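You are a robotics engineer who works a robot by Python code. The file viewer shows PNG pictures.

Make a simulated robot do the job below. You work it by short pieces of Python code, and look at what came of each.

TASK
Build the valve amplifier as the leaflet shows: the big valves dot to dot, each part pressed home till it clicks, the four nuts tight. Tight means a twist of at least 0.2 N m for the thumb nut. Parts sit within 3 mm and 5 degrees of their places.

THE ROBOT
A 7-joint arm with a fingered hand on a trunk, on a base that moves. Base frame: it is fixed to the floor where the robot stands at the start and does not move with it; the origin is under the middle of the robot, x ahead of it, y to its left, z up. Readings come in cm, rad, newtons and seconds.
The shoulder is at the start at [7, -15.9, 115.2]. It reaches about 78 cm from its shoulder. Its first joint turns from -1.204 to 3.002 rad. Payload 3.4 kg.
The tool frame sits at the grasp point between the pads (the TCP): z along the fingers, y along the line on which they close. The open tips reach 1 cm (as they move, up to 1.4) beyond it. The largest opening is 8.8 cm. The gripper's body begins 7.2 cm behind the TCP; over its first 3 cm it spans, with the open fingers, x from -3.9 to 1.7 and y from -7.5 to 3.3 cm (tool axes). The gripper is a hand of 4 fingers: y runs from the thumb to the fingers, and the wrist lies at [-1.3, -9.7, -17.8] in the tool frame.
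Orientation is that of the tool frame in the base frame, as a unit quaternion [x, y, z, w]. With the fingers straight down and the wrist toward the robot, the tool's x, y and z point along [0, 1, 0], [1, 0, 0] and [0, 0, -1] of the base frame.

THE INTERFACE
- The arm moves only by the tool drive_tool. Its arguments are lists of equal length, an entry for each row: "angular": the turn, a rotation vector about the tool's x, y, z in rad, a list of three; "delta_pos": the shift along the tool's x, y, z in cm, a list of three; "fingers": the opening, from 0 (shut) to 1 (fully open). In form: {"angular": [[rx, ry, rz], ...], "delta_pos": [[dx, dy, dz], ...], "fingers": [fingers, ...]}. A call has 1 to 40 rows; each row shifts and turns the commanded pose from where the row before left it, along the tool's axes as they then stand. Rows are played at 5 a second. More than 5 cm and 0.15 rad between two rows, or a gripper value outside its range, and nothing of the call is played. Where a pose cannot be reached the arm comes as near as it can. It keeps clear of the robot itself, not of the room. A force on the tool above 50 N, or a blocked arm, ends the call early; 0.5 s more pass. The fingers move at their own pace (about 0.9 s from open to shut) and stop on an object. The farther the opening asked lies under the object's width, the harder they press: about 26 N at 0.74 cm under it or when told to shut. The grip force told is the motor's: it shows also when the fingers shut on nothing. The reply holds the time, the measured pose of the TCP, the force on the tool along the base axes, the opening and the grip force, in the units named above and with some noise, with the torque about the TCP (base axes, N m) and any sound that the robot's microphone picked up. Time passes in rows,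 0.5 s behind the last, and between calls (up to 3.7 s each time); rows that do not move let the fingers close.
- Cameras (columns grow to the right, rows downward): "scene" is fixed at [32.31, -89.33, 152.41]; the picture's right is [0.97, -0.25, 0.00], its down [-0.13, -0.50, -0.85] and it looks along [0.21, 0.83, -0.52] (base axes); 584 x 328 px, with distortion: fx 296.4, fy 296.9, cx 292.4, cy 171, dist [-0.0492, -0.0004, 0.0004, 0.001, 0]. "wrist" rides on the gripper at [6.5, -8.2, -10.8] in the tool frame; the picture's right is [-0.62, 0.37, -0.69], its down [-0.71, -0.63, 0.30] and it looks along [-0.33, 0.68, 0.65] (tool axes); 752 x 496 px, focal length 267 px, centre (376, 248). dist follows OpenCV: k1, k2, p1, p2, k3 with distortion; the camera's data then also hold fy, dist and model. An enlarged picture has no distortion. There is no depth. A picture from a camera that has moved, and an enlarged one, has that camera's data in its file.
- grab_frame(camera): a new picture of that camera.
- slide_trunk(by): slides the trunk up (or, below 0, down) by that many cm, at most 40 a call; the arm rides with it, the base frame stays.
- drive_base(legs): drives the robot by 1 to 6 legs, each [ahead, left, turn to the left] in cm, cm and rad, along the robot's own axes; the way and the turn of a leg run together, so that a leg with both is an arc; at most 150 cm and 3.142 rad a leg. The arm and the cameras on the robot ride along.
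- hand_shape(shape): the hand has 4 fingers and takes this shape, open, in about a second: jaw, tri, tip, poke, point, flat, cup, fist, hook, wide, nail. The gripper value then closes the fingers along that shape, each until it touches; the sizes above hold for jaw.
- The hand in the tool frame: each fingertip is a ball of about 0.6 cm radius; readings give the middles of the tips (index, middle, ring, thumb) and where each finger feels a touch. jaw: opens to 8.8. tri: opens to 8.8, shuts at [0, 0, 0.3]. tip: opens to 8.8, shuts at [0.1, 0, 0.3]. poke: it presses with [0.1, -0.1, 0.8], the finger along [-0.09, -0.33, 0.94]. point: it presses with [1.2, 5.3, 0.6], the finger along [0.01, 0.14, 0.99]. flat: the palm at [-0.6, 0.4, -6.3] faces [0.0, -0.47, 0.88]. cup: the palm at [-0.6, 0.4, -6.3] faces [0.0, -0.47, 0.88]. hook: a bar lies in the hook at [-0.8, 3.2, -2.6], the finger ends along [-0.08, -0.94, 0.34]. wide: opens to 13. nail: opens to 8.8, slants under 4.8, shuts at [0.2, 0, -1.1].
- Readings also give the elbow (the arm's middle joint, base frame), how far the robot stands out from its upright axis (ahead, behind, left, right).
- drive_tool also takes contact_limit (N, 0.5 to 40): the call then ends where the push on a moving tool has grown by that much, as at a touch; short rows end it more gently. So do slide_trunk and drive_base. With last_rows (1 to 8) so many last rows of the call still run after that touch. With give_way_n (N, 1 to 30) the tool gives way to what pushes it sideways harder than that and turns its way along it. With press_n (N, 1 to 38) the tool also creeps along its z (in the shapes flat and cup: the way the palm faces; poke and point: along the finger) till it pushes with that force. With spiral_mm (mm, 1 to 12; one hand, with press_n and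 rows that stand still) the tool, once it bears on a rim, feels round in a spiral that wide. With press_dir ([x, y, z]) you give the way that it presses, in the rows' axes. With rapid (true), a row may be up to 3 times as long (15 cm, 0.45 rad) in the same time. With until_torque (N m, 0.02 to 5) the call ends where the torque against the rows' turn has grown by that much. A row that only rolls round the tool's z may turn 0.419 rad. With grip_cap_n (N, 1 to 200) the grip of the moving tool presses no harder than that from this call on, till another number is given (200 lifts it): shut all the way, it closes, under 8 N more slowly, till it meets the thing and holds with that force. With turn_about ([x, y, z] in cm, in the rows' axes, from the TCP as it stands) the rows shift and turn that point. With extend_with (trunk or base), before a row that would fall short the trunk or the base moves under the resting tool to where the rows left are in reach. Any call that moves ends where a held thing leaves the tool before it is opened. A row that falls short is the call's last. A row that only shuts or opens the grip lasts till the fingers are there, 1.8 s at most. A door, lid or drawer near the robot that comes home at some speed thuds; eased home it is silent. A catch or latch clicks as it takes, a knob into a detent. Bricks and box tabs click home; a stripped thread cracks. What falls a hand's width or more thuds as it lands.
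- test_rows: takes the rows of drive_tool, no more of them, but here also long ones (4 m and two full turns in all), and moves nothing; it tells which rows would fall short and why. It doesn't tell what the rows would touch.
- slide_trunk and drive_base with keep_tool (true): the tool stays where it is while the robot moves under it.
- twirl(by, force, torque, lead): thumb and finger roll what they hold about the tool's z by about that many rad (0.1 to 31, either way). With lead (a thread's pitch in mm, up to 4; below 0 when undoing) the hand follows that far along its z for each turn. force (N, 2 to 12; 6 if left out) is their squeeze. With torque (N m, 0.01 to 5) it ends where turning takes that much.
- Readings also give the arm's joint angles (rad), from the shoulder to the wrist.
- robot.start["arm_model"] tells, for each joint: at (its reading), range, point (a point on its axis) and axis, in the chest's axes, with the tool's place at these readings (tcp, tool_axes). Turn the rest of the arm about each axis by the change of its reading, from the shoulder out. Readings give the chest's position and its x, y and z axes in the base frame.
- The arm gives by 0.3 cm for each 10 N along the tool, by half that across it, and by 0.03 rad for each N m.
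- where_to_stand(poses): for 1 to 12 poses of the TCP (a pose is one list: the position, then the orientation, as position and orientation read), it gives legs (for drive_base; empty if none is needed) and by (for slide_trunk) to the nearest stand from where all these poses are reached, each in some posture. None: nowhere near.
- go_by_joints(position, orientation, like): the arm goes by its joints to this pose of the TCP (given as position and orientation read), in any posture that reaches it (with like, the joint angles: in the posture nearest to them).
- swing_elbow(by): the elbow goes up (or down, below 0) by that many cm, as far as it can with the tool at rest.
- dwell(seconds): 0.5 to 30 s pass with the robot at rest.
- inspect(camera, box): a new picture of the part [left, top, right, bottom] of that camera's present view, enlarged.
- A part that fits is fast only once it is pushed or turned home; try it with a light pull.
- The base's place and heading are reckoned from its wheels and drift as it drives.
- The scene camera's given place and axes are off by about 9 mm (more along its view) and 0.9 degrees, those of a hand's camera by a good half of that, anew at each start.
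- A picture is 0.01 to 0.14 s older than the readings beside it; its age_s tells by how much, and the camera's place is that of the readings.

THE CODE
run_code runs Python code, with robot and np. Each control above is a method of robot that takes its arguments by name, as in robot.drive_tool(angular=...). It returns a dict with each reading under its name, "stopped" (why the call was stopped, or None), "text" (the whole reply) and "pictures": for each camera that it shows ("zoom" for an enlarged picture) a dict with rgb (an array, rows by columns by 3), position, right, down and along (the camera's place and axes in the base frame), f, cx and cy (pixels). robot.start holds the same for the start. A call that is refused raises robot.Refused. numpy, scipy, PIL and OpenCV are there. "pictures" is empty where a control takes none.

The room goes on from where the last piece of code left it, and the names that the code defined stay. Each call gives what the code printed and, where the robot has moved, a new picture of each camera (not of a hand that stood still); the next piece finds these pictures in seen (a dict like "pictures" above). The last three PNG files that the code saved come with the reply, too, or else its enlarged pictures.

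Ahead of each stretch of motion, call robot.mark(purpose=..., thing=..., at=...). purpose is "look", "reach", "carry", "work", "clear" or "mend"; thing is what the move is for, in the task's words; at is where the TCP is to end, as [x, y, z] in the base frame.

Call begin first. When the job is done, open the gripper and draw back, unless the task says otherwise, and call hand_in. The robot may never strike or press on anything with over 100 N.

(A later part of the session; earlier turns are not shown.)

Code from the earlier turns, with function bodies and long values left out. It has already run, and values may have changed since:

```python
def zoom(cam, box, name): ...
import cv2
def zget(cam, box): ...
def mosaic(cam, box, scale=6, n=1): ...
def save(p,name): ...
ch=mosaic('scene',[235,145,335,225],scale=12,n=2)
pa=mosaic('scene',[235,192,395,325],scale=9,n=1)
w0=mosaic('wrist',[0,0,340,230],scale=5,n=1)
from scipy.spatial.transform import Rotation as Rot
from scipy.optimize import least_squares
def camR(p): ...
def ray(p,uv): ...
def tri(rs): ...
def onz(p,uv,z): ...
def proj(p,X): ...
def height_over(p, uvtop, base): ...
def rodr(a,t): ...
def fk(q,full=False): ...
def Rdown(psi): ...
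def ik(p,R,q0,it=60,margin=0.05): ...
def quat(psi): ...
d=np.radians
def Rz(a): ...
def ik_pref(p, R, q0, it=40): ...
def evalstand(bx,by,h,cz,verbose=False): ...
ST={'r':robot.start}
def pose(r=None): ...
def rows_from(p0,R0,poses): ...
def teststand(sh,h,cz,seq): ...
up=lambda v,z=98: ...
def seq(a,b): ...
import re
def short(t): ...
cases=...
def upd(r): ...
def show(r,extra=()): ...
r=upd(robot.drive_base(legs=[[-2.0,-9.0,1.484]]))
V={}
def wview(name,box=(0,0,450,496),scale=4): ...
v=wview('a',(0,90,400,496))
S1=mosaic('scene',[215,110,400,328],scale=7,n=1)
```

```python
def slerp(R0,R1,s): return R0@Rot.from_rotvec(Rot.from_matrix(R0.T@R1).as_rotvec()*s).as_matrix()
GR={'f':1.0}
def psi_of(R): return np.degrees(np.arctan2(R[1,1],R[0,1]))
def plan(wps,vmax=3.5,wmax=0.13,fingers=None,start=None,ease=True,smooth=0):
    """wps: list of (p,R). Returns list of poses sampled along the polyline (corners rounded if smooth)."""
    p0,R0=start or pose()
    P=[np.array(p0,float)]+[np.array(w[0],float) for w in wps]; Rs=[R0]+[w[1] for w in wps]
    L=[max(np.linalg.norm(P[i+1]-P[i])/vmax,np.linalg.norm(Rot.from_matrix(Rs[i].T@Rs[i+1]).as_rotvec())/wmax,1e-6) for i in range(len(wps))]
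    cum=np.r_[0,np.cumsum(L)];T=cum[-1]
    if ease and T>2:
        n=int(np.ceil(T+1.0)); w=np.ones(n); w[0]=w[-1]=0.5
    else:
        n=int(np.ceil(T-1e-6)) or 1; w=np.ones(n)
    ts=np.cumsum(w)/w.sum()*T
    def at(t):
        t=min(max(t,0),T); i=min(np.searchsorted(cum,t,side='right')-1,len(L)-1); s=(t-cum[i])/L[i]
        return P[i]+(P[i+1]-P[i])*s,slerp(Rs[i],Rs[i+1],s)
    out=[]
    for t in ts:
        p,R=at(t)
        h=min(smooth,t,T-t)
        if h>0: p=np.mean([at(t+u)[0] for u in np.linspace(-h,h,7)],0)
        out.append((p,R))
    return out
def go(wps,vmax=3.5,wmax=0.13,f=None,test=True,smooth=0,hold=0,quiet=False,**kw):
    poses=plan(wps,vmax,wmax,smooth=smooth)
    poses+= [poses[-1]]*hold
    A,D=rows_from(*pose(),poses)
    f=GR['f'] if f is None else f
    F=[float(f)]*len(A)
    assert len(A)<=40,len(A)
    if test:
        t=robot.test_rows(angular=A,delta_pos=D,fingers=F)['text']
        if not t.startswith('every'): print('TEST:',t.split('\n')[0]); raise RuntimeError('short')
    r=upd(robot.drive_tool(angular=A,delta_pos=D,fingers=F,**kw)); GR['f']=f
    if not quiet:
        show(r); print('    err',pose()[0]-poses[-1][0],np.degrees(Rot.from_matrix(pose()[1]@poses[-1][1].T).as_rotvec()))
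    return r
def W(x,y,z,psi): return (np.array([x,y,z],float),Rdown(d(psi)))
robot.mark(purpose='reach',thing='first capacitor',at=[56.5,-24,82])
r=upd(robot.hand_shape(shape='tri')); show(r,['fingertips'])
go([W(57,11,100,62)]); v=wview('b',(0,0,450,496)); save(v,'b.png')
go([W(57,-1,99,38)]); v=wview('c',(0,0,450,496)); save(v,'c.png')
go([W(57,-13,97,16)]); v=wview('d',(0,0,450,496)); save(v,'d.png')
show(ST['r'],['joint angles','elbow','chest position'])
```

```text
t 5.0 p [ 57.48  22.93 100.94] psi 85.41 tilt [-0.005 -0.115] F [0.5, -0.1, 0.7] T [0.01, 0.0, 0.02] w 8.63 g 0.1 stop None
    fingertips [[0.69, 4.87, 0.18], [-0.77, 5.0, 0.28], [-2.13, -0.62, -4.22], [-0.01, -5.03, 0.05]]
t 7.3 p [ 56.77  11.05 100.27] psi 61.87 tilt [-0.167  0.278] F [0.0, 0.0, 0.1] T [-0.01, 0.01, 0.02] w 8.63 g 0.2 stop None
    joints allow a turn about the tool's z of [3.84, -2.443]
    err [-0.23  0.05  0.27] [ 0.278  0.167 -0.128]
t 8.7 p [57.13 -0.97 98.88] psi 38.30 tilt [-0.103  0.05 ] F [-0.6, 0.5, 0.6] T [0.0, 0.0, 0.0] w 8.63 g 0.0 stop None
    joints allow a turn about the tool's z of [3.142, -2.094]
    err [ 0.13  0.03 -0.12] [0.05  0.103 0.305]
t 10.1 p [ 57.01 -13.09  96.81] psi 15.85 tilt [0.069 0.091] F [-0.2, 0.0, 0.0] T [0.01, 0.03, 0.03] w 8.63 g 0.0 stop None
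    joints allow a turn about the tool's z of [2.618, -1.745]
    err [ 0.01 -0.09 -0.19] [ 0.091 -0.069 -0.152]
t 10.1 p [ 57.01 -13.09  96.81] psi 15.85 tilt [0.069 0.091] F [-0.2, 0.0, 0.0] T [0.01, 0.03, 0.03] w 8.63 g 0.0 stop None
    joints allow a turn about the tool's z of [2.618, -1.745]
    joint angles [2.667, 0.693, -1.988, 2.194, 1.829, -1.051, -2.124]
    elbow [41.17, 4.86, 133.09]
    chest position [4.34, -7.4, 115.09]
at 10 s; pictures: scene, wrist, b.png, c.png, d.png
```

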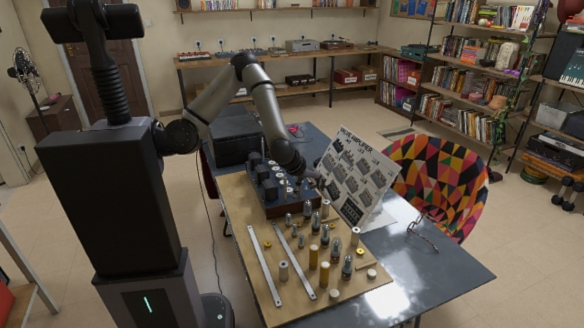

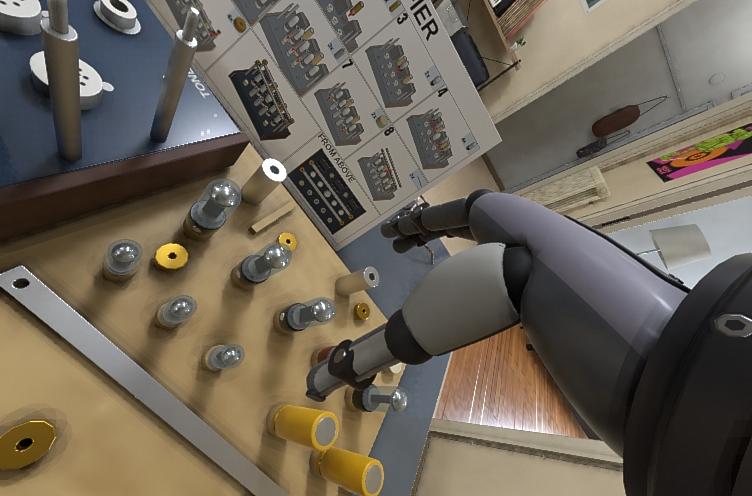

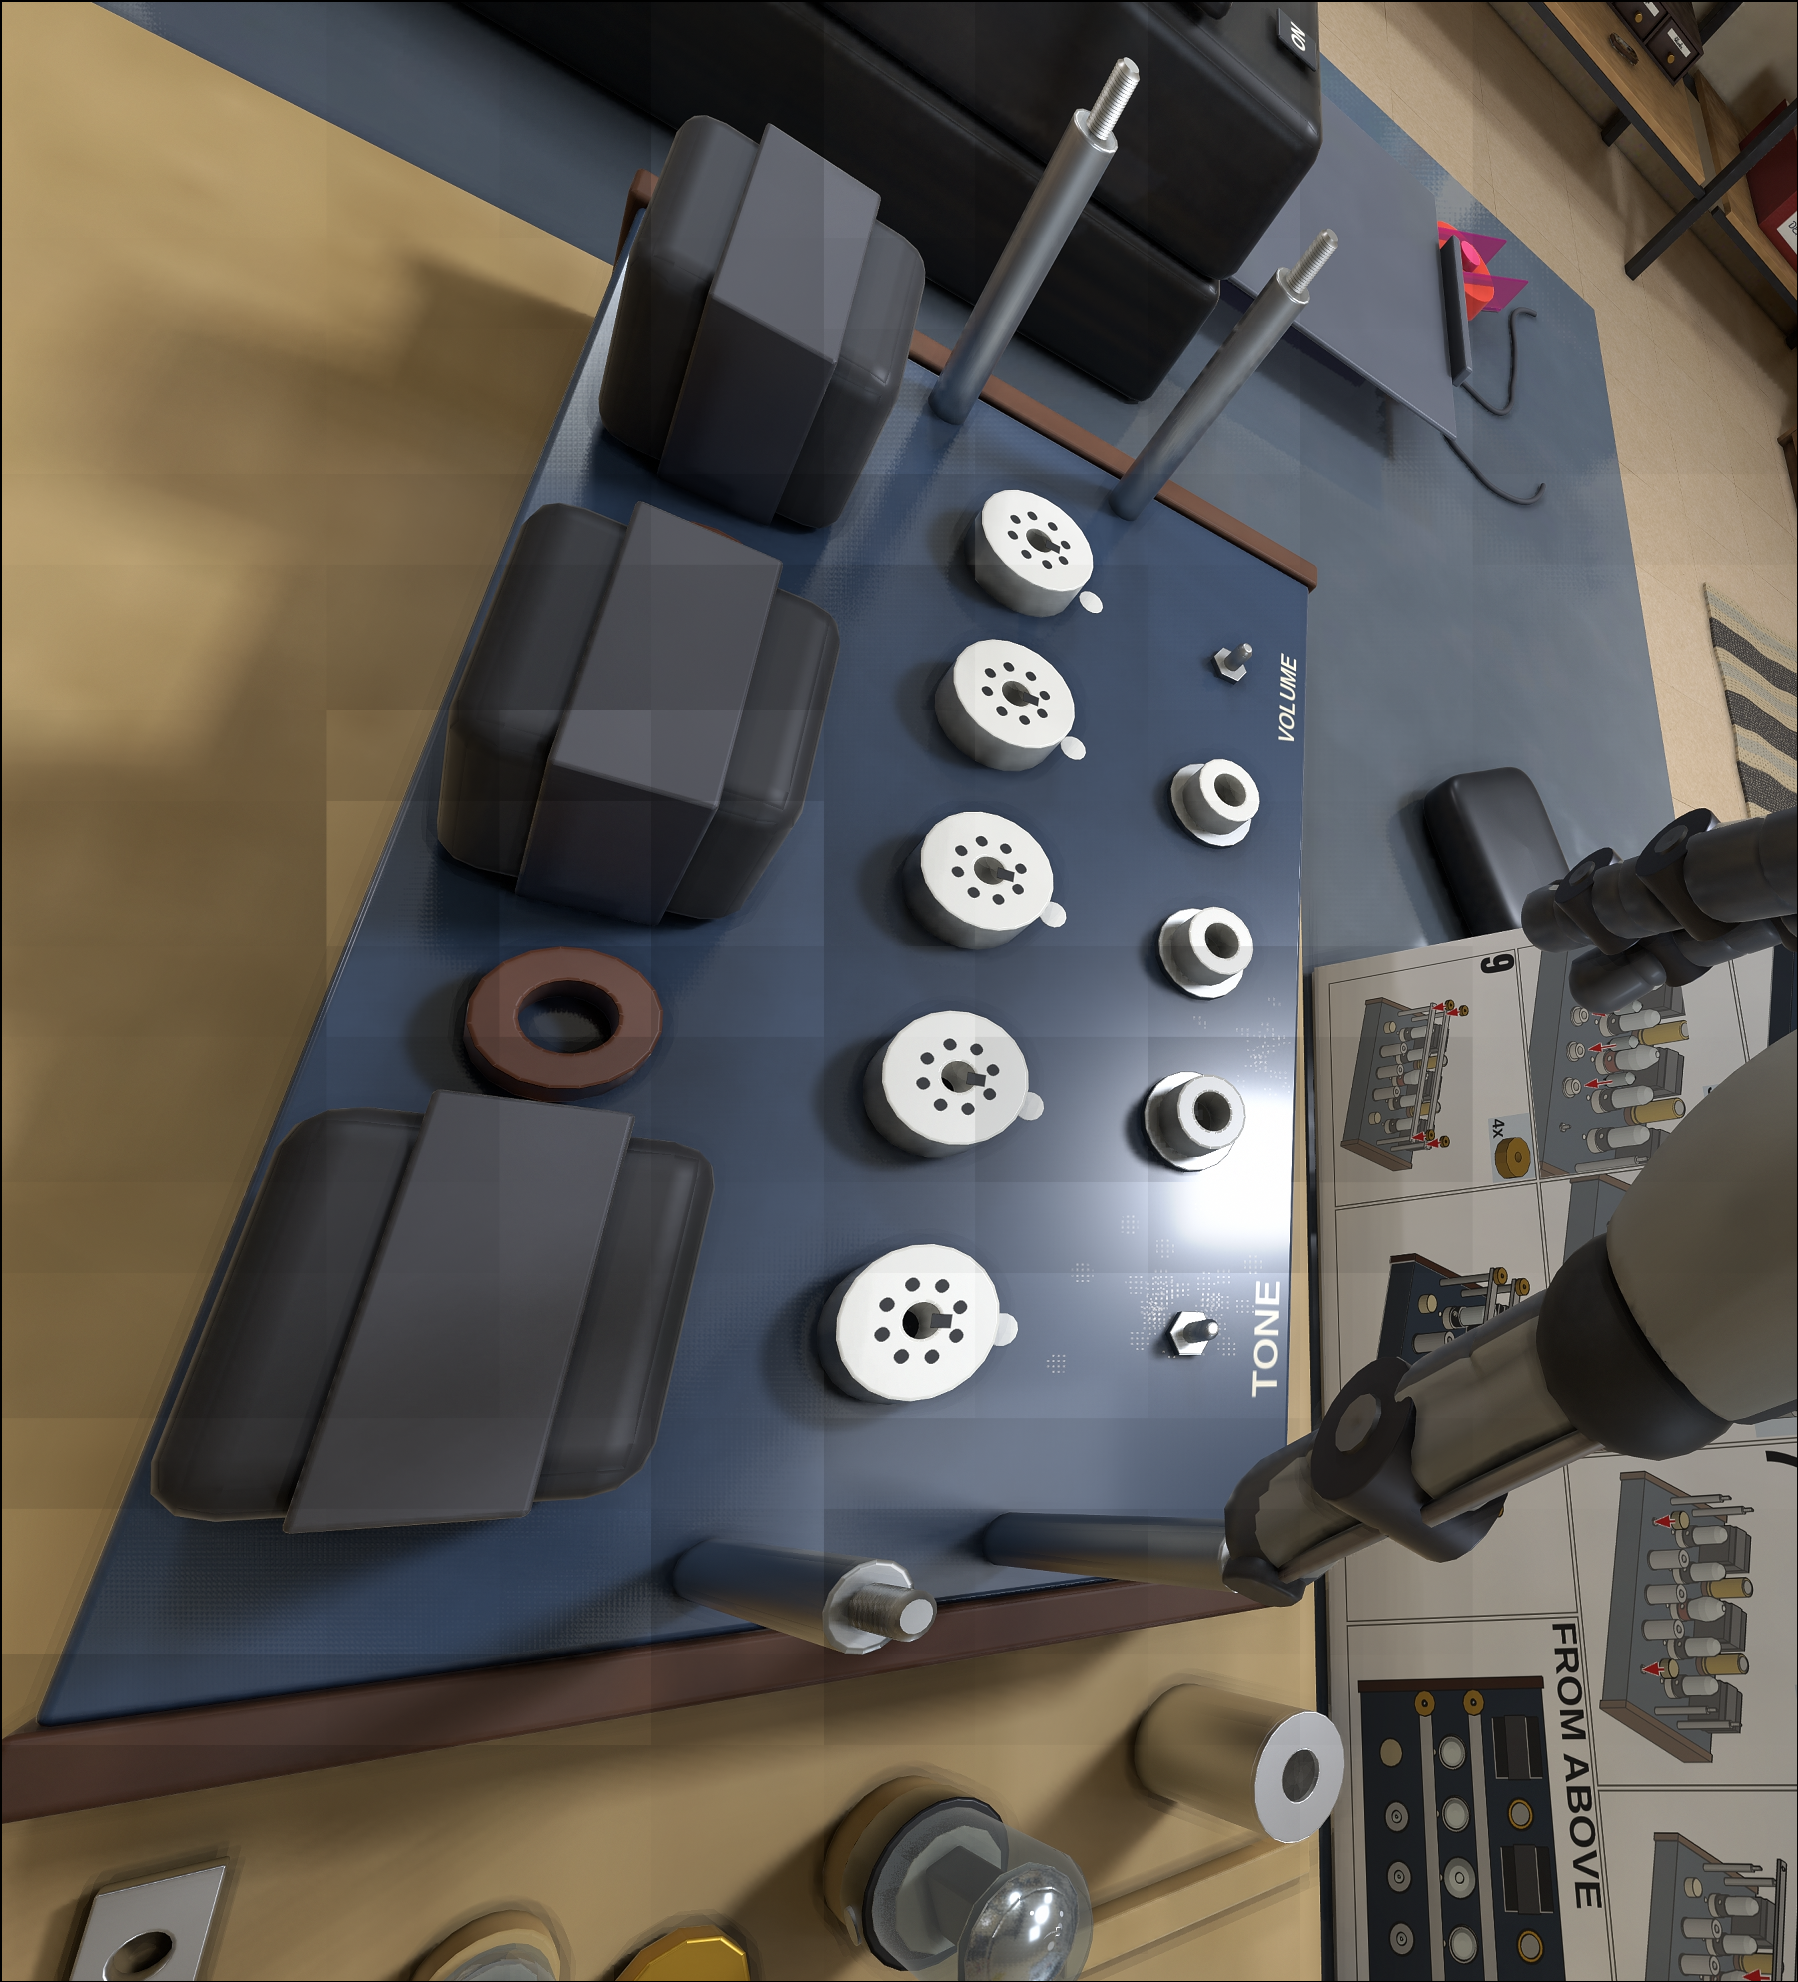

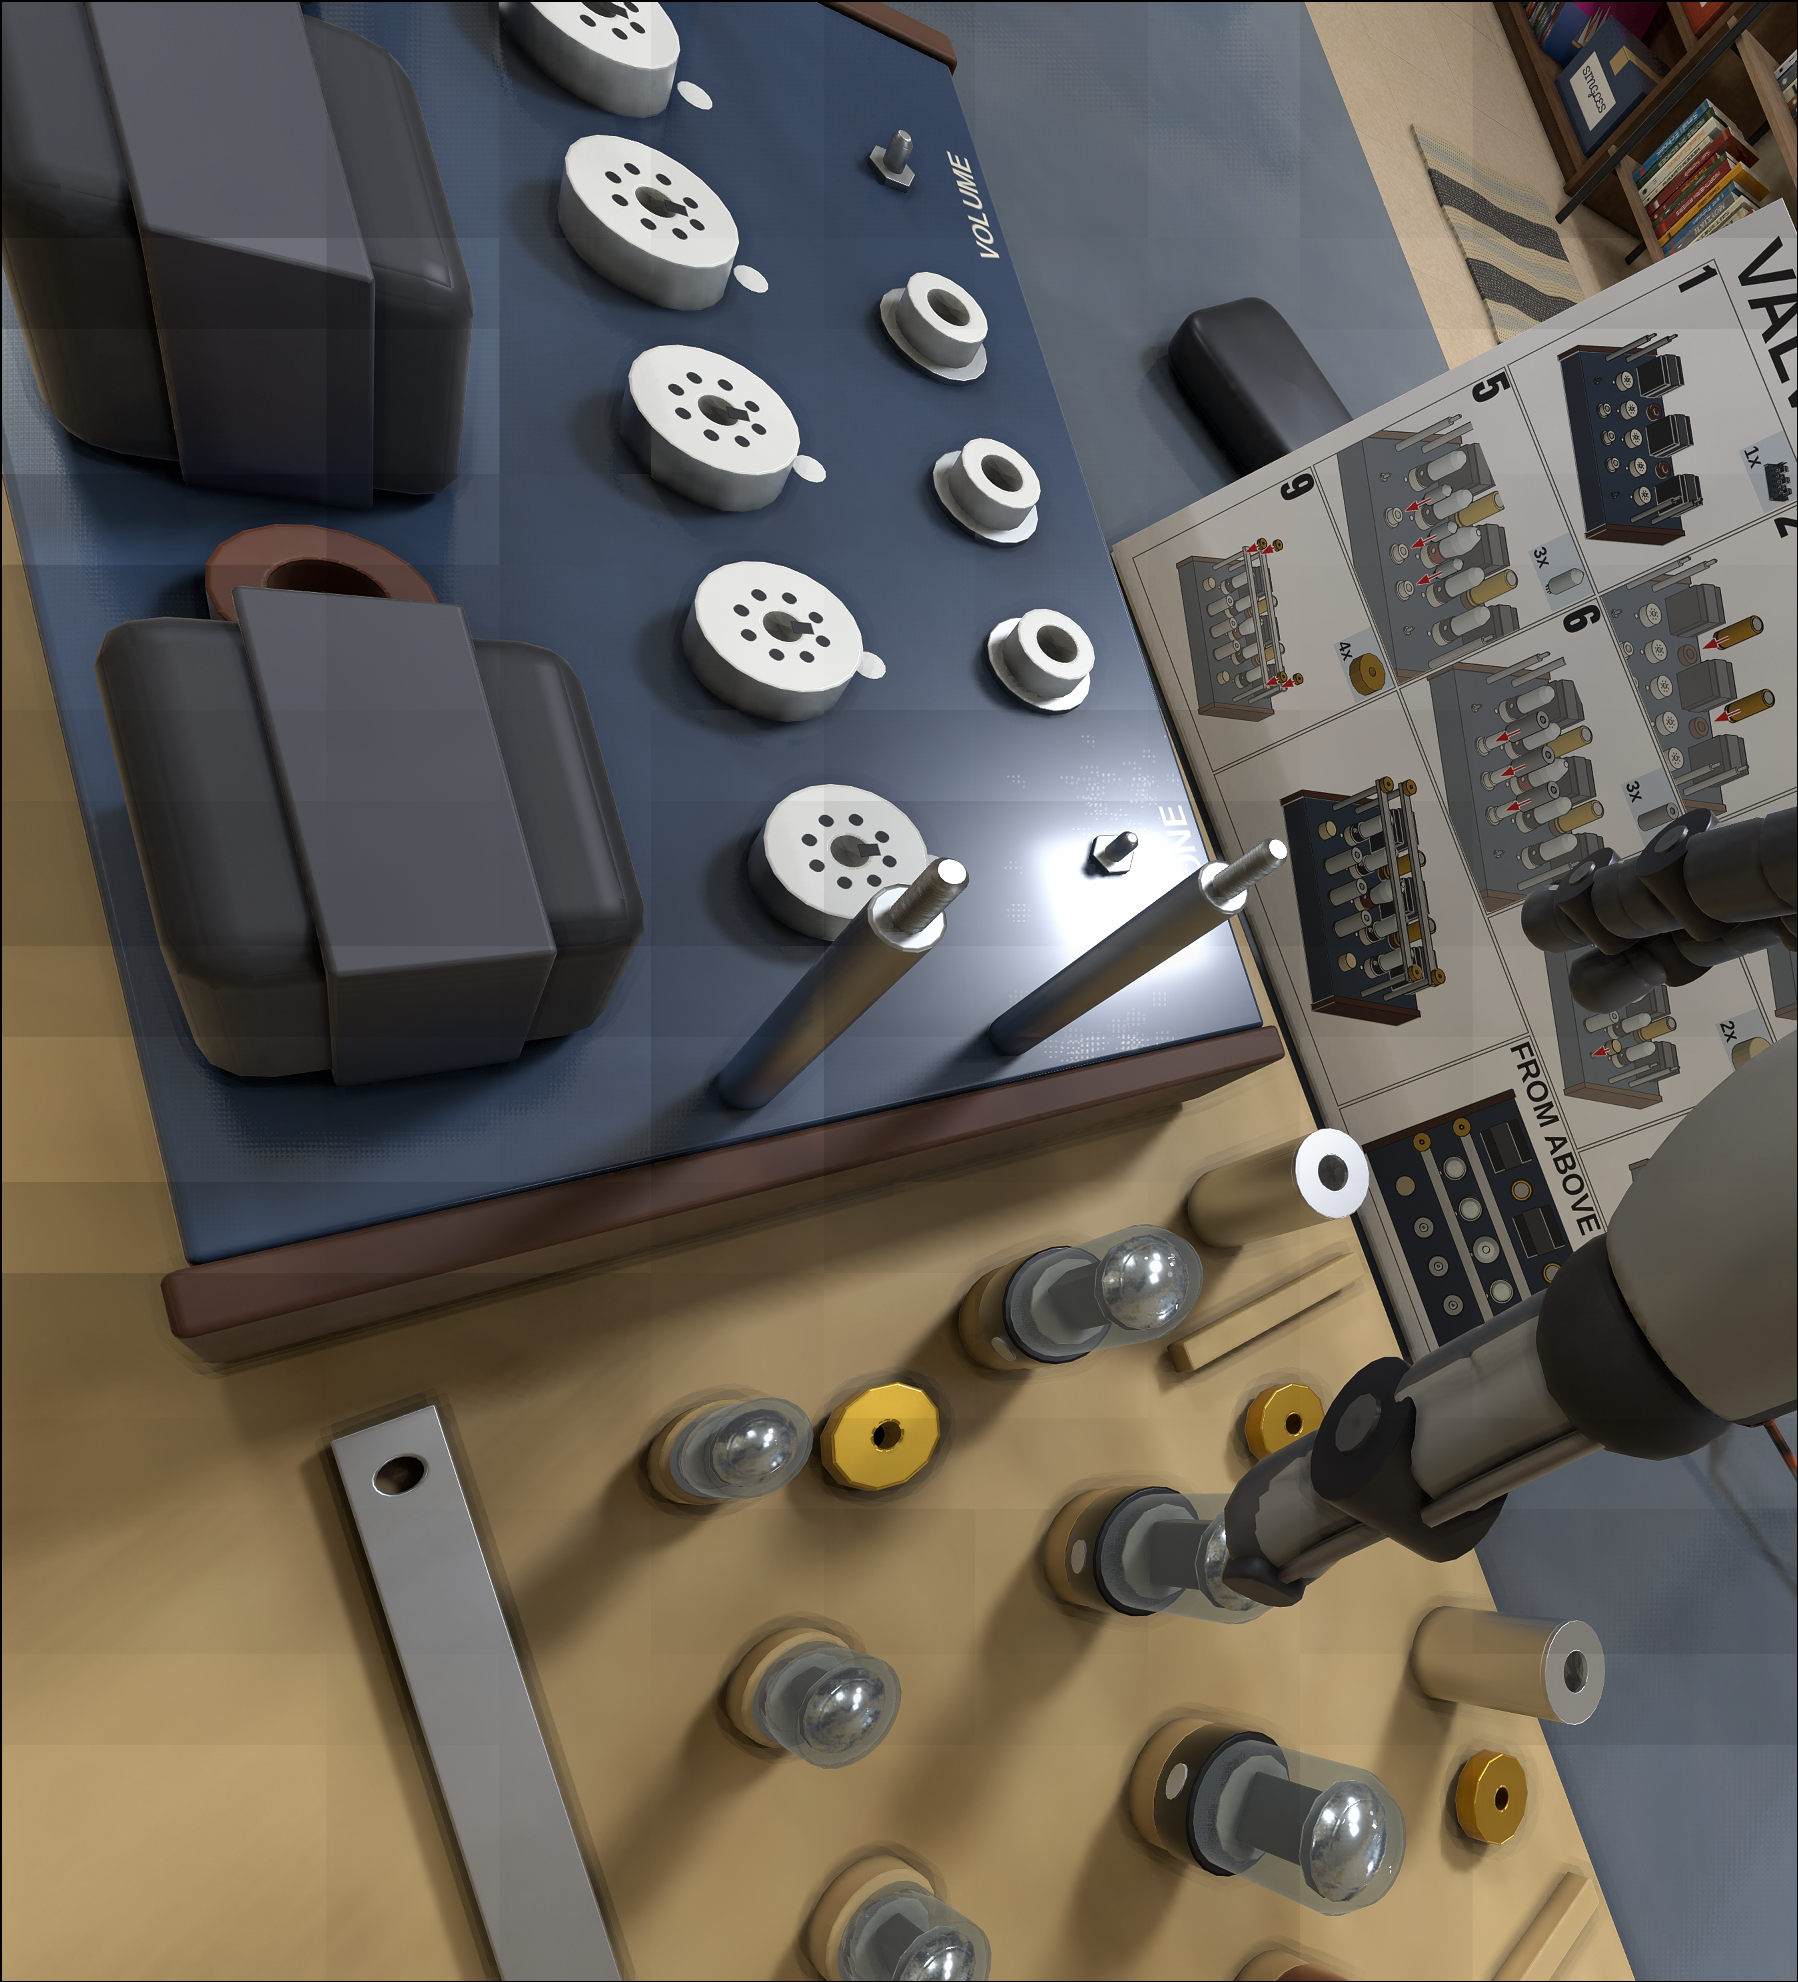

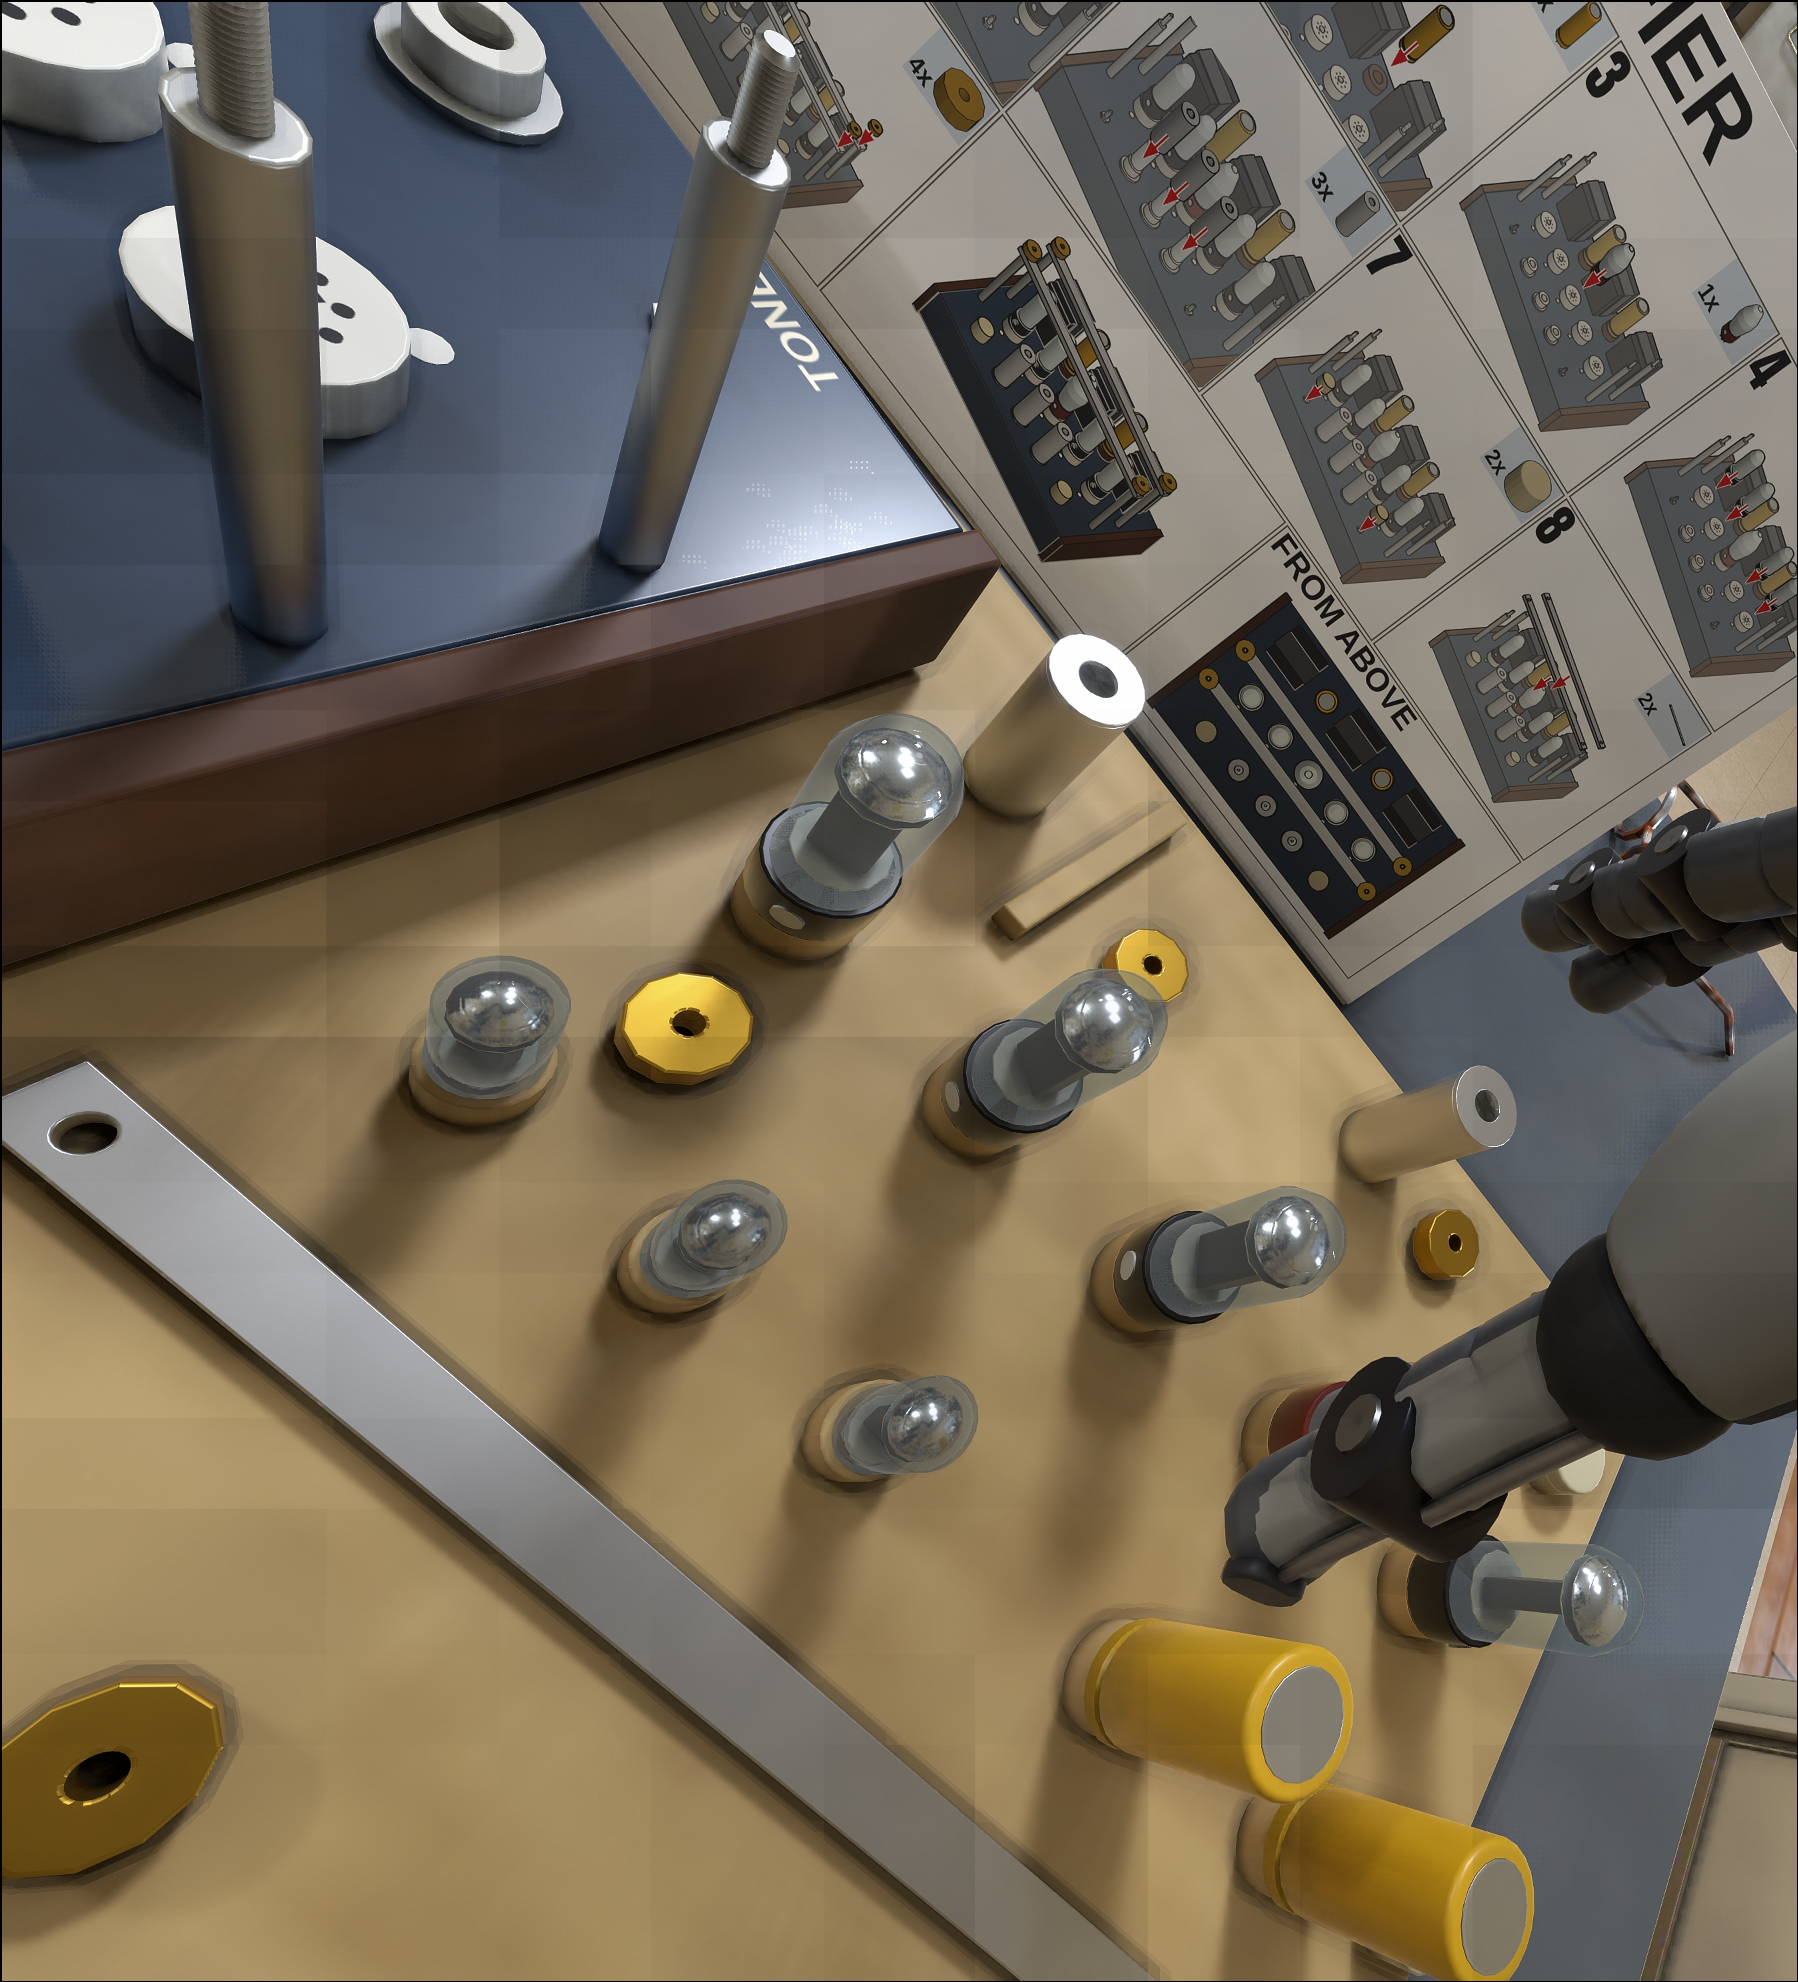

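```python
V.update({'ch':ch,'pa':pa,'S1':S1,'w0':w0})
SCN={'ch','pa','S1'}
OBS={
'a':{'S1':(1094,531),'S2':(989,686),'S3':(852,886),'S4':(669,1154),'S5':(412,1532),'D1':(1136,595),'D2':(1043,747),'D3':(924,940),'D4':(769,1193),'s1':(1199,831),'s2':(1110,1015),'s3':(997,1252),'vol':(1286,676),'tone':(849,1605),'pFL':(1290,157),'pFR':(1459,329),'C2':(204,994)},
'b':{'S1':(1039,540),'S2':(1016,693),'S3':(989,870),'S4':(958,1076),'S5':(922,1320),'D1':(1091,602),'D2':(1073,748),'D3':(1053,914),'s1':(1230,790),'s2':(1221,939),'s3':(1212,1110),'vol':(1247,648),'tone':(1212,1328),'pFL':(1129,65),'pFR':(1331,235),'pNL':(916,1616),'C2':(568,1016),'can3':(1300,1775),'barB_f':(139,1952)},
'c':{'S2':(652,201),'S3':(716,409),'S4':(782,626),'S5':(850,851),'D1':(695,95),'D2':(751,279),'D3':(810,469),'s1':(948,308),'s2':(1002,473),'s3':(1057,642),'vol':(904,134),'tone':(1131,837),'pNL':(952,874),'pNR':(1278,849),'can3':(1333,1172),'n2':(886,1435),'n3':(1294,1423),'can2':(1576,1671),'n4':(1501,1799),'barB_f':(400,1474),'v2dot':(1078,1556),'v3dot':(1176,1780),'v1dot':(1003,1348)},
'd':{'pNR':(779,45),'can3':(1098,679),'n2':(689,1022),'n3':(1152,964),'can2':(1487,1105),'n4':(1455,1242),'barB_f':(85,1132),'n1':(96,1777),'cap1':(1302,1724),'cap2':(1494,1916),'v1dot':(787,915),'v2dot':(952,1096),'v3dot':(1128,1265)},
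'ch':{'S1':(450,207),'S2':(493,279),'S3':(540,358),'S5':(647,534),'D1':(509,231),'D2':(554,303),'D4':(656,466),'s1':(677,253),'s2':(727,325),'vol':(633,177),'tone':(856,494),'pNL':(603,336),'pNR':(787,301),'can3':(1096,679),'v1dot':(837,869)},
'pa':{'barB_n':(717,939),'can1':(452,649),'cap1':(729,497),'cap2':(830,654),'rdot':(919,604),'v4dot':(1005,753),'n4':(1148,532),'can2':(1109,340),'n1':(311,463),'n2':(588,282),'n3':(890,297),'barB_f':(372,289),'knob1':(913,915),'knob2':(1255,729)},
'S1':{'pFL':(348,194),'pFR':(437,181),'barA_n':(459,1355)},
'w0':{'barB_n':(1151,828),'can1':(661,473),'cap1':(1022,218),'cap2':(1289,485),'rdot':(1168,385),'v4dot':(1344,574),'n4':(1309,296),'can2':(1265,26),'knob1':(1342,765),'knob2':(1499,532),'barA_n':(815,1004)}}
def orth(R): return Rot.from_matrix(R).as_matrix()
# nominal mount
ms=[];rs=[]
for k in 'abcd':
    p,R=pose(V[k]['r']); ms.append(R.T@(V[k]['position']-p)); rs.append(Rot.from_matrix(R.T@camR(V[k])))
    print(ms[-1],np.degrees(rs[-1].as_rotvec()))
MT=np.mean(ms,0); MR=Rot.concatenate(rs).mean().as_matrix()
CAL={'w':np.zeros(6),'s':np.zeros(6),'f':1.0}
def campose(p,wc,sc,scene,ex=None):
    R=orth(camR(p));o=np.array(p['position'],float)
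    c=sc if scene else wc
    o=o+R@c[:3]; R=R@Rot.from_rotvec(c[3:]).as_matrix()
    if ex is not None:
        o=o+ex[:3]; R=Rot.from_rotvec(ex[3:]).as_matrix()@R
    return o,R
def BA(OBS,extra=None,sig=0.0012,verbose=True,pos_sig=0.04,rot_sig=0.001):
    names=sorted({n for v in OBS.values() for n in v}); views=list(OBS)
    wv=[v for v in views if v not in SCN]
    X0=[]
    for n in names:
        if n in globals().get('X',{}): X0.append(X[n]); continue
        X0.append(tri([ray(V[v],OBS[v][n]) for v in views if n in OBS[v]])[0])
    x0=np.r_[CAL['w'],CAL['s'],np.zeros(6*len(wv)),np.ravel(X0)]
    idx={v:np.array([names.index(n) for n in OBS[v]]) for v in views}
    rays={v:np.array([[(uv[0]-V[v]['cx'])/V[v]['f'],(uv[1]-V[v]['cy'])/V[v]['f'],1] for uv in OBS[v].values()]) for v in views}
    for v in views: rays[v]/=np.linalg.norm(rays[v],axis=1)[:,None]
    def res(x,det=False):
        wc,sc=x[:6],x[6:12];E=x[12:12+6*len(wv)].reshape(-1,6);P=x[12+6*len(wv):].reshape(-1,3)
        out=[wc[:3]/0.35,wc[3:]/0.006,sc[:3]/1.5,sc[3:]/0.02];D={}
        for v in views:
            ex=None if v in SCN else E[wv.index(v)]
            o,R=campose(V[v],wc,sc,v in SCN,ex)
            c=(P[idx[v]]-o)@R; dist=np.linalg.norm(c,axis=1); c/=dist[:,None]
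            e=c-rays[v]; out.append((e/(sig*(0.5 if v in SCN else 1))).ravel()); D[v]=np.linalg.norm(e,axis=1)*dist*10
            if ex is not None:
                out.append(ex/(np.array([1,1,0.15,0.003,0.003,0.02]) if v=='w0' else np.array([pos_sig]*3+[rot_sig]*3)))
        if extra: out.append(np.array(extra(dict(zip(names,P)),wc)))
        if det: return D,E,P
        return np.concatenate(out)
    s=least_squares(res,x0,loss='soft_l1',f_scale=2.0,x_scale='jac')
    D,E,P=res(s.x,True)
    cov=np.linalg.inv(s.jac.T@s.jac);sd=np.sqrt(np.diag(cov))
    if verbose:
        print('wrist',s.x[:3],np.degrees(s.x[3:6]),'sd',sd[:3],np.degrees(sd[3:6]));print('scene',s.x[6:9],np.degrees(s.x[9:12]))
        for v in views:
            print(v,'rms mm %.2f'%np.sqrt(np.mean(D[v]**2)),'worst',list(OBS[v])[np.argmax(D[v])],'%.2f'%D[v].max(), '' if v in SCN else (E[wv.index(v)][:3],np.degrees(E[wv.index(v)][3:])))
    return s.x[:6],s.x[6:12],dict(zip(wv,E)),dict(zip(names,P))
wc,sc,EX,X=BA(OBS)
for n,p in X.items(): print(n,p)
```

```text
[  6.496  -8.197 -10.804] [-44.9    43.853 128.461]
[  6.526  -8.158 -10.852] [-44.954  43.595 128.49 ]
[  6.494  -8.11  -10.891] [-45.022  43.751 128.352]
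[  6.521  -8.333 -10.885] [-45.032  43.696 128.41 ]
wrist [0.123 0.266 0.033] [-0.243  0.123 -0.037] sd [0.272 0.163 0.266] [0.222 0.203 0.198]
scene [ 1.698 -1.146  1.006] [-0.029 -1.238 -0.284]
a rms mm 0.13 worst pFL 0.25 (array([-0.016, -0.001,  0.02 ]), array([ 0.009,  0.006, -0.001]))
b rms mm 0.17 worst pFL 0.34 (array([ 0.066, -0.004, -0.034]), array([-0.024, -0.033,  0.005]))
c rms mm 0.20 worst S2 0.47 (array([-0.062,  0.018,  0.019]), array([ 0.023,  0.024, -0.009]))
d rms mm 0.11 worst n4 0.22 (array([ 0.012, -0.013, -0.01 ]), array([-0.012,  0.005, -0.002]))
ch rms mm 0.32 worst pNL 0.57 
pa rms mm 0.16 worst can1 0.23 
S1 rms mm 0.42 worst pFR 0.63 
w0 rms mm 0.16 worst knob2 0.27 (array([ 0.273, -0.052,  0.044]), array([ 0.037, -0.058,  0.533]))
C2 [47.153 15.837 82.066]
D1 [55.324 35.081 80.878]
D2 [55.999 29.064 80.856]
D3 [56.681 23.025 80.84 ]
D4 [57.342 16.969 80.857]
S1 [52.889 34.806 82.473]
S2 [53.554 28.816 82.423]
S3 [54.219 22.757 82.437]
S4 [54.894 16.71  82.43 ]
S5 [55.58  10.655 82.42 ]
barA_n [ 42.031 -35.034  75.402]
barB_f [47.19  -1.111 75.367]
barB_n [ 52.516 -35.201  75.321]
can1 [ 45.531 -26.544  81.426]
can2 [ 73.531 -17.495  81.3  ]
can3 [68.472  0.414 81.364]
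cap1 [ 55.927 -24.381  83.964]
cap2 [ 57.107 -31.806  83.952]
knob1 [ 58.775 -36.578  76.397]
knob2 [ 73.099 -32.272  76.286]
n1 [ 42.872 -11.342  76.007]
n2 [56.184 -3.467 75.908]
n3 [68.519 -7.412 75.873]
n4 [ 73.556 -22.421  75.85 ]
pFL [49.403 39.514 93.92 ]
pFR [55.54  40.099 93.969]
pNL [53.196  5.368 93.959]
pNR [59.329  6.051 93.985]
rdot [ 63.236 -24.918  77.253]
s1 [60.96  29.318 82.275]
s2 [61.581 23.599 82.275]
s3 [62.19  17.827 82.355]
tone [63.339 11.539 82.235]
v1dot [59.019 -2.097 77.205]
v2dot [60.009 -8.188 77.16 ]
v3dot [ 61.607 -14.948  76.99 ]
v4dot [ 63.833 -31.806  77.187]
vol [60.597 35.566 82.416]
at 10 s; pictures: none, as the robot has not moved
```

```python
CAL['w']=wc;CAL['s']=sc
z=zget('wrist',[0,0,125,82]); print(z['position'],V['d']['position'],seen['wrist']['position'],z['right']-V['d']['right'])
from scipy import ndimage as ndi
def cp(v):
    if isinstance(v,str): return campose(V[v],CAL['w'],CAL['s'],v in SCN,EX.get(v))+(V[v],)
    return campose(v,CAL['w'],CAL['s'],v.get('scene',False))+(v,)
def prj(v,P):
    o,R,p=cp(v); c=(np.asarray(P,float)-o)@R
    return np.stack([c[...,0]/c[...,2]*p['f']+p['cx'],c[...,1]/c[...,2]*p['f']+p['cy']],-1)
def cray(v,uv):
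    o,R,p=cp(v); dd=R@np.array([(uv[0]-p['cx'])/p['f'],(uv[1]-p['cy'])/p['f'],1.]); return o,dd/np.linalg.norm(dd)
def conz(v,uv,z):
    o,dd=cray(v,uv); return o+dd*(z-o[2])/dd[2]
def samp(v,P):
    p=cp(v)[2]; uv=prj(v,P).astype(np.float32)
    if uv.ndim==2: uv=uv[None]
    return cv2.remap(p['rgb'],uv[...,0],uv[...,1],cv2.INTER_LINEAR).astype(float)
def rect(v,c,half,n=300):
    g=np.linspace(half,-half,n)
    P=np.stack(np.broadcast_arrays(c[0]+g[:,None],c[1]+g[None,:],c[2]),-1)  # up=+x, left=+y
    return samp(v,P).astype(np.uint8)
def circfit(v,c,r,pol=0,tol=0.15,fixr=False,ang=None,it=3,na=72):
    c=np.array(c,float); th=np.linspace(0,2*np.pi,na,endpoint=False) if ang is None else np.radians(np.linspace(ang[0],ang[1],na))
    U=np.stack([np.cos(th),np.sin(th),0*th],-1)
    for k in range(it):
        rr=r+np.linspace(-tol,tol,41)
        I=samp(v,c+U[:,None,:]*rr[None,:,None])
        G=ndi.gaussian_filter1d(I,1.5,axis=1,order=1)
        g=np.linalg.norm(G,axis=2) if pol==0 else pol*G.mean(2)
        g[:,:2]=g[:,-2:]=0
        j=g.argmax(1); gm=g.max(1); ar=np.arange(len(j)); jj=np.clip(j,1,39)
        den=g[ar,jj-1]-2*g[ar,jj]+g[ar,jj+1]; off=np.where(den<0,0.5*(g[ar,jj-1]-g[ar,jj+1])/np.minimum(den,-1e-9),0)
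        rad=rr[0]+(jj+off)*(rr[1]-rr[0]); ok=gm>0.25*np.median(gm)
        Q=(U*rad[:,None])[ok,:2]
        f=lambda x:np.linalg.norm(Q-x[:2],axis=1)-(r if fixr else x[2])
        s=least_squares(f,[0,0,r],loss='cauchy',f_scale=0.012)
        c[:2]+=s.x[:2]; r=r if fixr else s.x[2]; tol=max(tol*0.6,0.06)
    return c,r,float(np.median(np.abs(s.fun)))
FT={}
for n in X:
    if n[0]=='S': FT[n]=(1.72,-1)
    elif n[0]=='D': FT[n]=(0.38,-1)
    elif n in('s1','s2','s3'): FT[n]=(0.55,1)
    elif n[:3]=='can': FT[n]=(0.55,1)
    elif n[:3]=='cap': FT[n]=(1.1,0)
    elif n[:3]=='bar': FT[n]=(0.42,1)
    elif n[0]=='n': FT[n]=(0.3,1)
    elif n=='C2': FT[n]=(0.95,0)
for n in FT:
    s=n
    for v in OBS:
        if n in OBS[v]:
            c,rr,e=circfit(v,X[n],*FT[n]); s+=' | %s %.2f,%.2f r%.2f e%.3f'%(v,*(c-X[n])[:2],rr,e)
    print(s)
```

```text
[ 47.2   -9.11 107.69] [ 47.2   -9.11 107.69] [ 47.2   -9.11 107.69] [0. 0. 0.]
C2 | a 0.02,0.01 r0.82 e0.003 | b 0.00,0.01 r0.82 e0.002
D1 | a -0.01,0.01 r0.41 e0.005 | b -0.00,0.00 r0.42 e0.007 | c 0.01,0.00 r0.41 e0.006 | ch -0.02,0.02 r0.43 e0.012
D2 | a -0.01,0.00 r0.41 e0.004 | b -0.00,-0.00 r0.41 e0.006 | c 0.00,-0.00 r0.42 e0.005 | ch -0.03,0.02 r0.42 e0.014
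D3 | a -0.01,0.00 r0.41 e0.003 | b -0.02,-0.00 r0.41 e0.003 | c -0.01,0.01 r0.41 e0.005
D4 | a -0.01,0.00 r0.41 e0.003 | ch -0.02,-0.02 r0.42 e0.008
S1 | a 0.00,0.00 r1.78 e0.004 | b 0.00,-0.00 r1.79 e0.006 | ch -0.01,0.02 r1.81 e0.013
S2 | a 0.01,-0.01 r1.79 e0.005 | b 0.01,-0.01 r1.79 e0.005 | c 0.03,-0.01 r1.79 e0.005 | ch -0.01,0.03 r1.81 e0.011
S3 | a 0.02,0.00 r1.79 e0.004 | b 0.01,-0.01 r1.79 e0.005 | c 0.02,-0.01 r1.79 e0.005 | ch -0.01,-0.01 r1.81 e0.013
S4 | a 0.02,-0.00 r1.79 e0.003 | b 0.00,-0.01 r1.79 e0.005 | c 0.02,-0.00 r1.79 e0.005
S5 | a 0.01,-0.00 r1.79 e0.004 | b -0.01,-0.00 r1.79 e0.004 | c -0.01,0.01 r1.78 e0.005 | ch -0.05,-0.02 r1.82 e0.009
barA_n | S1 -0.02,-0.03 r0.38 e0.008 | w0 0.01,0.00 r0.41 e0.005
barB_f | b 0.01,-0.09 r0.39 e0.004 | c 0.01,-0.02 r0.37 e0.005 | d -0.00,-0.01 r0.41 e0.005 | pa -0.02,-0.06 r0.37 e0.012
barB_n | pa -0.00,-0.00 r0.39 e0.005 | w0 -0.00,0.02 r0.40 e0.006
can1 | pa -0.00,0.03 r0.58 e0.005 | w0 -0.00,-0.01 r0.60 e0.006
can2 | c -0.03,0.04 r0.59 e0.005 | d -0.01,-0.02 r0.59 e0.004 | pa 0.01,-0.02 r0.59 e0.009 | w0 -0.04,-0.03 r0.60 e0.013
can3 | b 0.03,-0.03 r0.60 e0.005 | c -0.02,0.02 r0.60 e0.006 | d 0.01,0.01 r0.60 e0.006 | ch 0.04,-0.04 r0.58 e0.008
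cap1 | d 0.03,-0.01 r1.10 e0.007 | pa 0.03,0.05 r1.08 e0.007 | w0 0.03,-0.01 r1.08 e0.006
cap2 | d 0.01,-0.01 r1.10 e0.006 | pa 0.02,0.05 r1.08 e0.005 | w0 0.00,-0.01 r1.07 e0.006
n1 | d 0.02,0.01 r0.34 e0.001 | pa -0.01,-0.02 r0.32 e0.007
n2 | c 0.02,-0.01 r0.34 e0.005 | d -0.03,0.03 r0.37 e0.012 | pa -0.01,0.00 r0.32 e0.011
n3 | c -0.01,-0.02 r0.33 e0.005 | d 0.01,-0.02 r0.34 e0.007 | pa -0.01,-0.01 r0.32 e0.008
n4 | c -0.02,0.03 r0.33 e0.006 | d 0.00,-0.00 r0.33 e0.007 | pa 0.01,0.01 r0.35 e0.015 | w0 -0.01,0.02 r0.33 e0.010
s1 | a -0.02,0.01 r0.62 e0.004 | b -0.00,0.02 r0.62 e0.005 | c -0.00,0.02 r0.62 e0.005 | ch 0.01,0.07 r0.60 e0.012
s2 | a 0.01,-0.02 r0.62 e0.003 | b 0.01,-0.02 r0.62 e0.003 | c 0.01,-0.02 r0.62 e0.004 | ch 0.02,0.02 r0.60 e0.011
s3 | a 0.01,-0.01 r0.62 e0.003 | b -0.00,-0.04 r0.62 e0.003 | c -0.01,-0.05 r0.62 e0.004
at 10 s; pictures: 459_zoom.png
```

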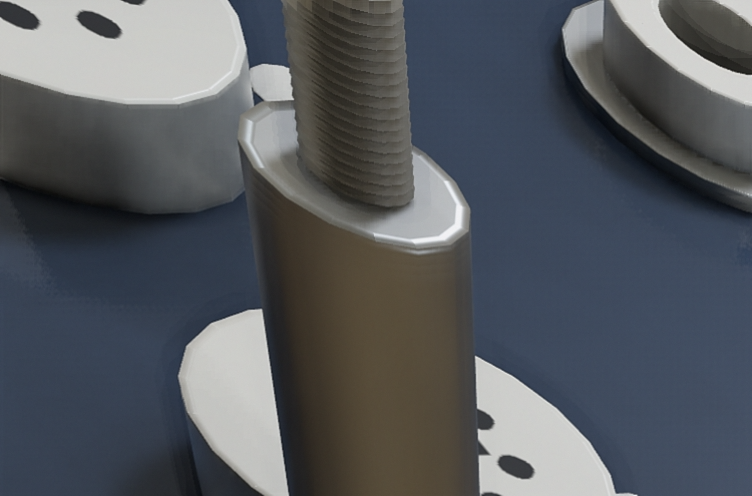

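```python
for n in FT:
    for v in OBS:
        if n in OBS[v] and not (n=='barB_f' and v=='b'):
            c,rr,e=circfit(v,X[n],*FT[n]); OBS[v][n]=tuple(prj(v,c))
del OBS['b']['barB_f']
def extra(P,wc):
    o=[]
    for grp in (['S1','S2','S3','S4','S5'],['D1','D2','D3','D4'],['s1','s2','s3'],['pFL','pFR','pNL','pNR'],['can1','can2','can3'],['n1','n2','n3','n4'],['barA_n','barB_n','barB_f'],['cap1','cap2']):
        z=np.array([P[g][2] for g in grp]); o+=list((z-z.mean())/0.03)
    return o
wc,sc,EX,X=BA(OBS,extra,sig=0.0006,pos_sig=0.05,rot_sig=0.0012); CAL['w']=wc;CAL['s']=sc
def ballcirc(v,c,r,n=60):
    o=cp(v)[0]; a=c-o; a/=np.linalg.norm(a); e1=np.cross(a,[0,0,1.]);e1/=np.linalg.norm(e1);e2=np.cross(a,e1)
    th=np.linspace(0,2*np.pi,n); return prj(v,c+r*(np.cos(th)[:,None]*e1+np.sin(th)[:,None]*e2))
def toolpose(p):
    R=orth(camR(p))@MR.T; return np.array(p['position'])-R@MT,R
def tipsover(v,tips,pad=90,s=1.0):
    p=cp(v)[2]; im=p['rgb'].copy(); al=[]
    for t in tips:
        uv=ballcirc(v,t,0.6); al.append(uv); cv2.polylines(im,[np.round(uv*16).astype(np.int32)],True,(0,255,0),1,cv2.LINE_AA,4)
    al=np.vstack(al); l,t=np.maximum(al.min(0)-pad,0).astype(int); r_,b=(al.max(0)+pad).astype(int)
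    return cv2.resize(im[t:b,l:r_],None,fx=s,fy=s,interpolation=cv2.INTER_CUBIC)
def hcat(ims,h=None):
    h=h or max(i.shape[0] for i in ims)
    return np.hstack([np.pad(i[:h],((0,max(0,h-i.shape[0])),(0,4),(0,0))) for i in ims])
p,R=toolpose(V['d']); tips=[p+R@np.array(t) for t in ST['r']['fingertips']]
pa_,Ra=toolpose(V['a']); tipsa=[pa_+Ra@np.array(t) for t in V['a']['r']['fingertips']]
V['h']=mosaic('scene',[265,135,345,205],scale=8); SCN.add('h')
save(hcat([tipsover('d',tips[:2]),tipsover('d',tips[3:]),tipsover('S1',tipsa,50,2),tipsover('h',tips,60,1.5)]),'o.png')
```

```text
wrist [ 0.065  0.222 -0.017] [-0.196  0.329 -0.098] sd [0.266 0.16  0.263] [0.211 0.126 0.19 ]
scene [ 1.677 -0.962  1.134] [ 0.082 -1.226 -0.411]
a rms mm 0.08 worst vol 0.19 (array([-0.014, -0.008,  0.019]), array([ 0.012, -0.011, -0.003]))
b rms mm 0.09 worst pFL 0.22 (array([ 0.081,  0.01 , -0.07 ]), array([-0.023, -0.015,  0.009]))
c rms mm 0.09 worst vol 0.21 (array([-0.112,  0.014,  0.045]), array([ 0.019, -0.009, -0.023]))
d rms mm 0.08 worst n2 0.19 (array([ 0.023, -0.017, -0.013]), array([-0.005,  0.028,  0.008]))
ch rms mm 0.19 worst S1 0.30 
pa rms mm 0.10 worst n2 0.18 
S1 rms mm 0.41 worst pFR 0.64 
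w0 rms mm 0.10 worst knob2 0.18 (array([ 0.219, -0.042,  0.098]), array([ 0.056, -0.069,  0.522]))
at 10 s; pictures: o.png
```

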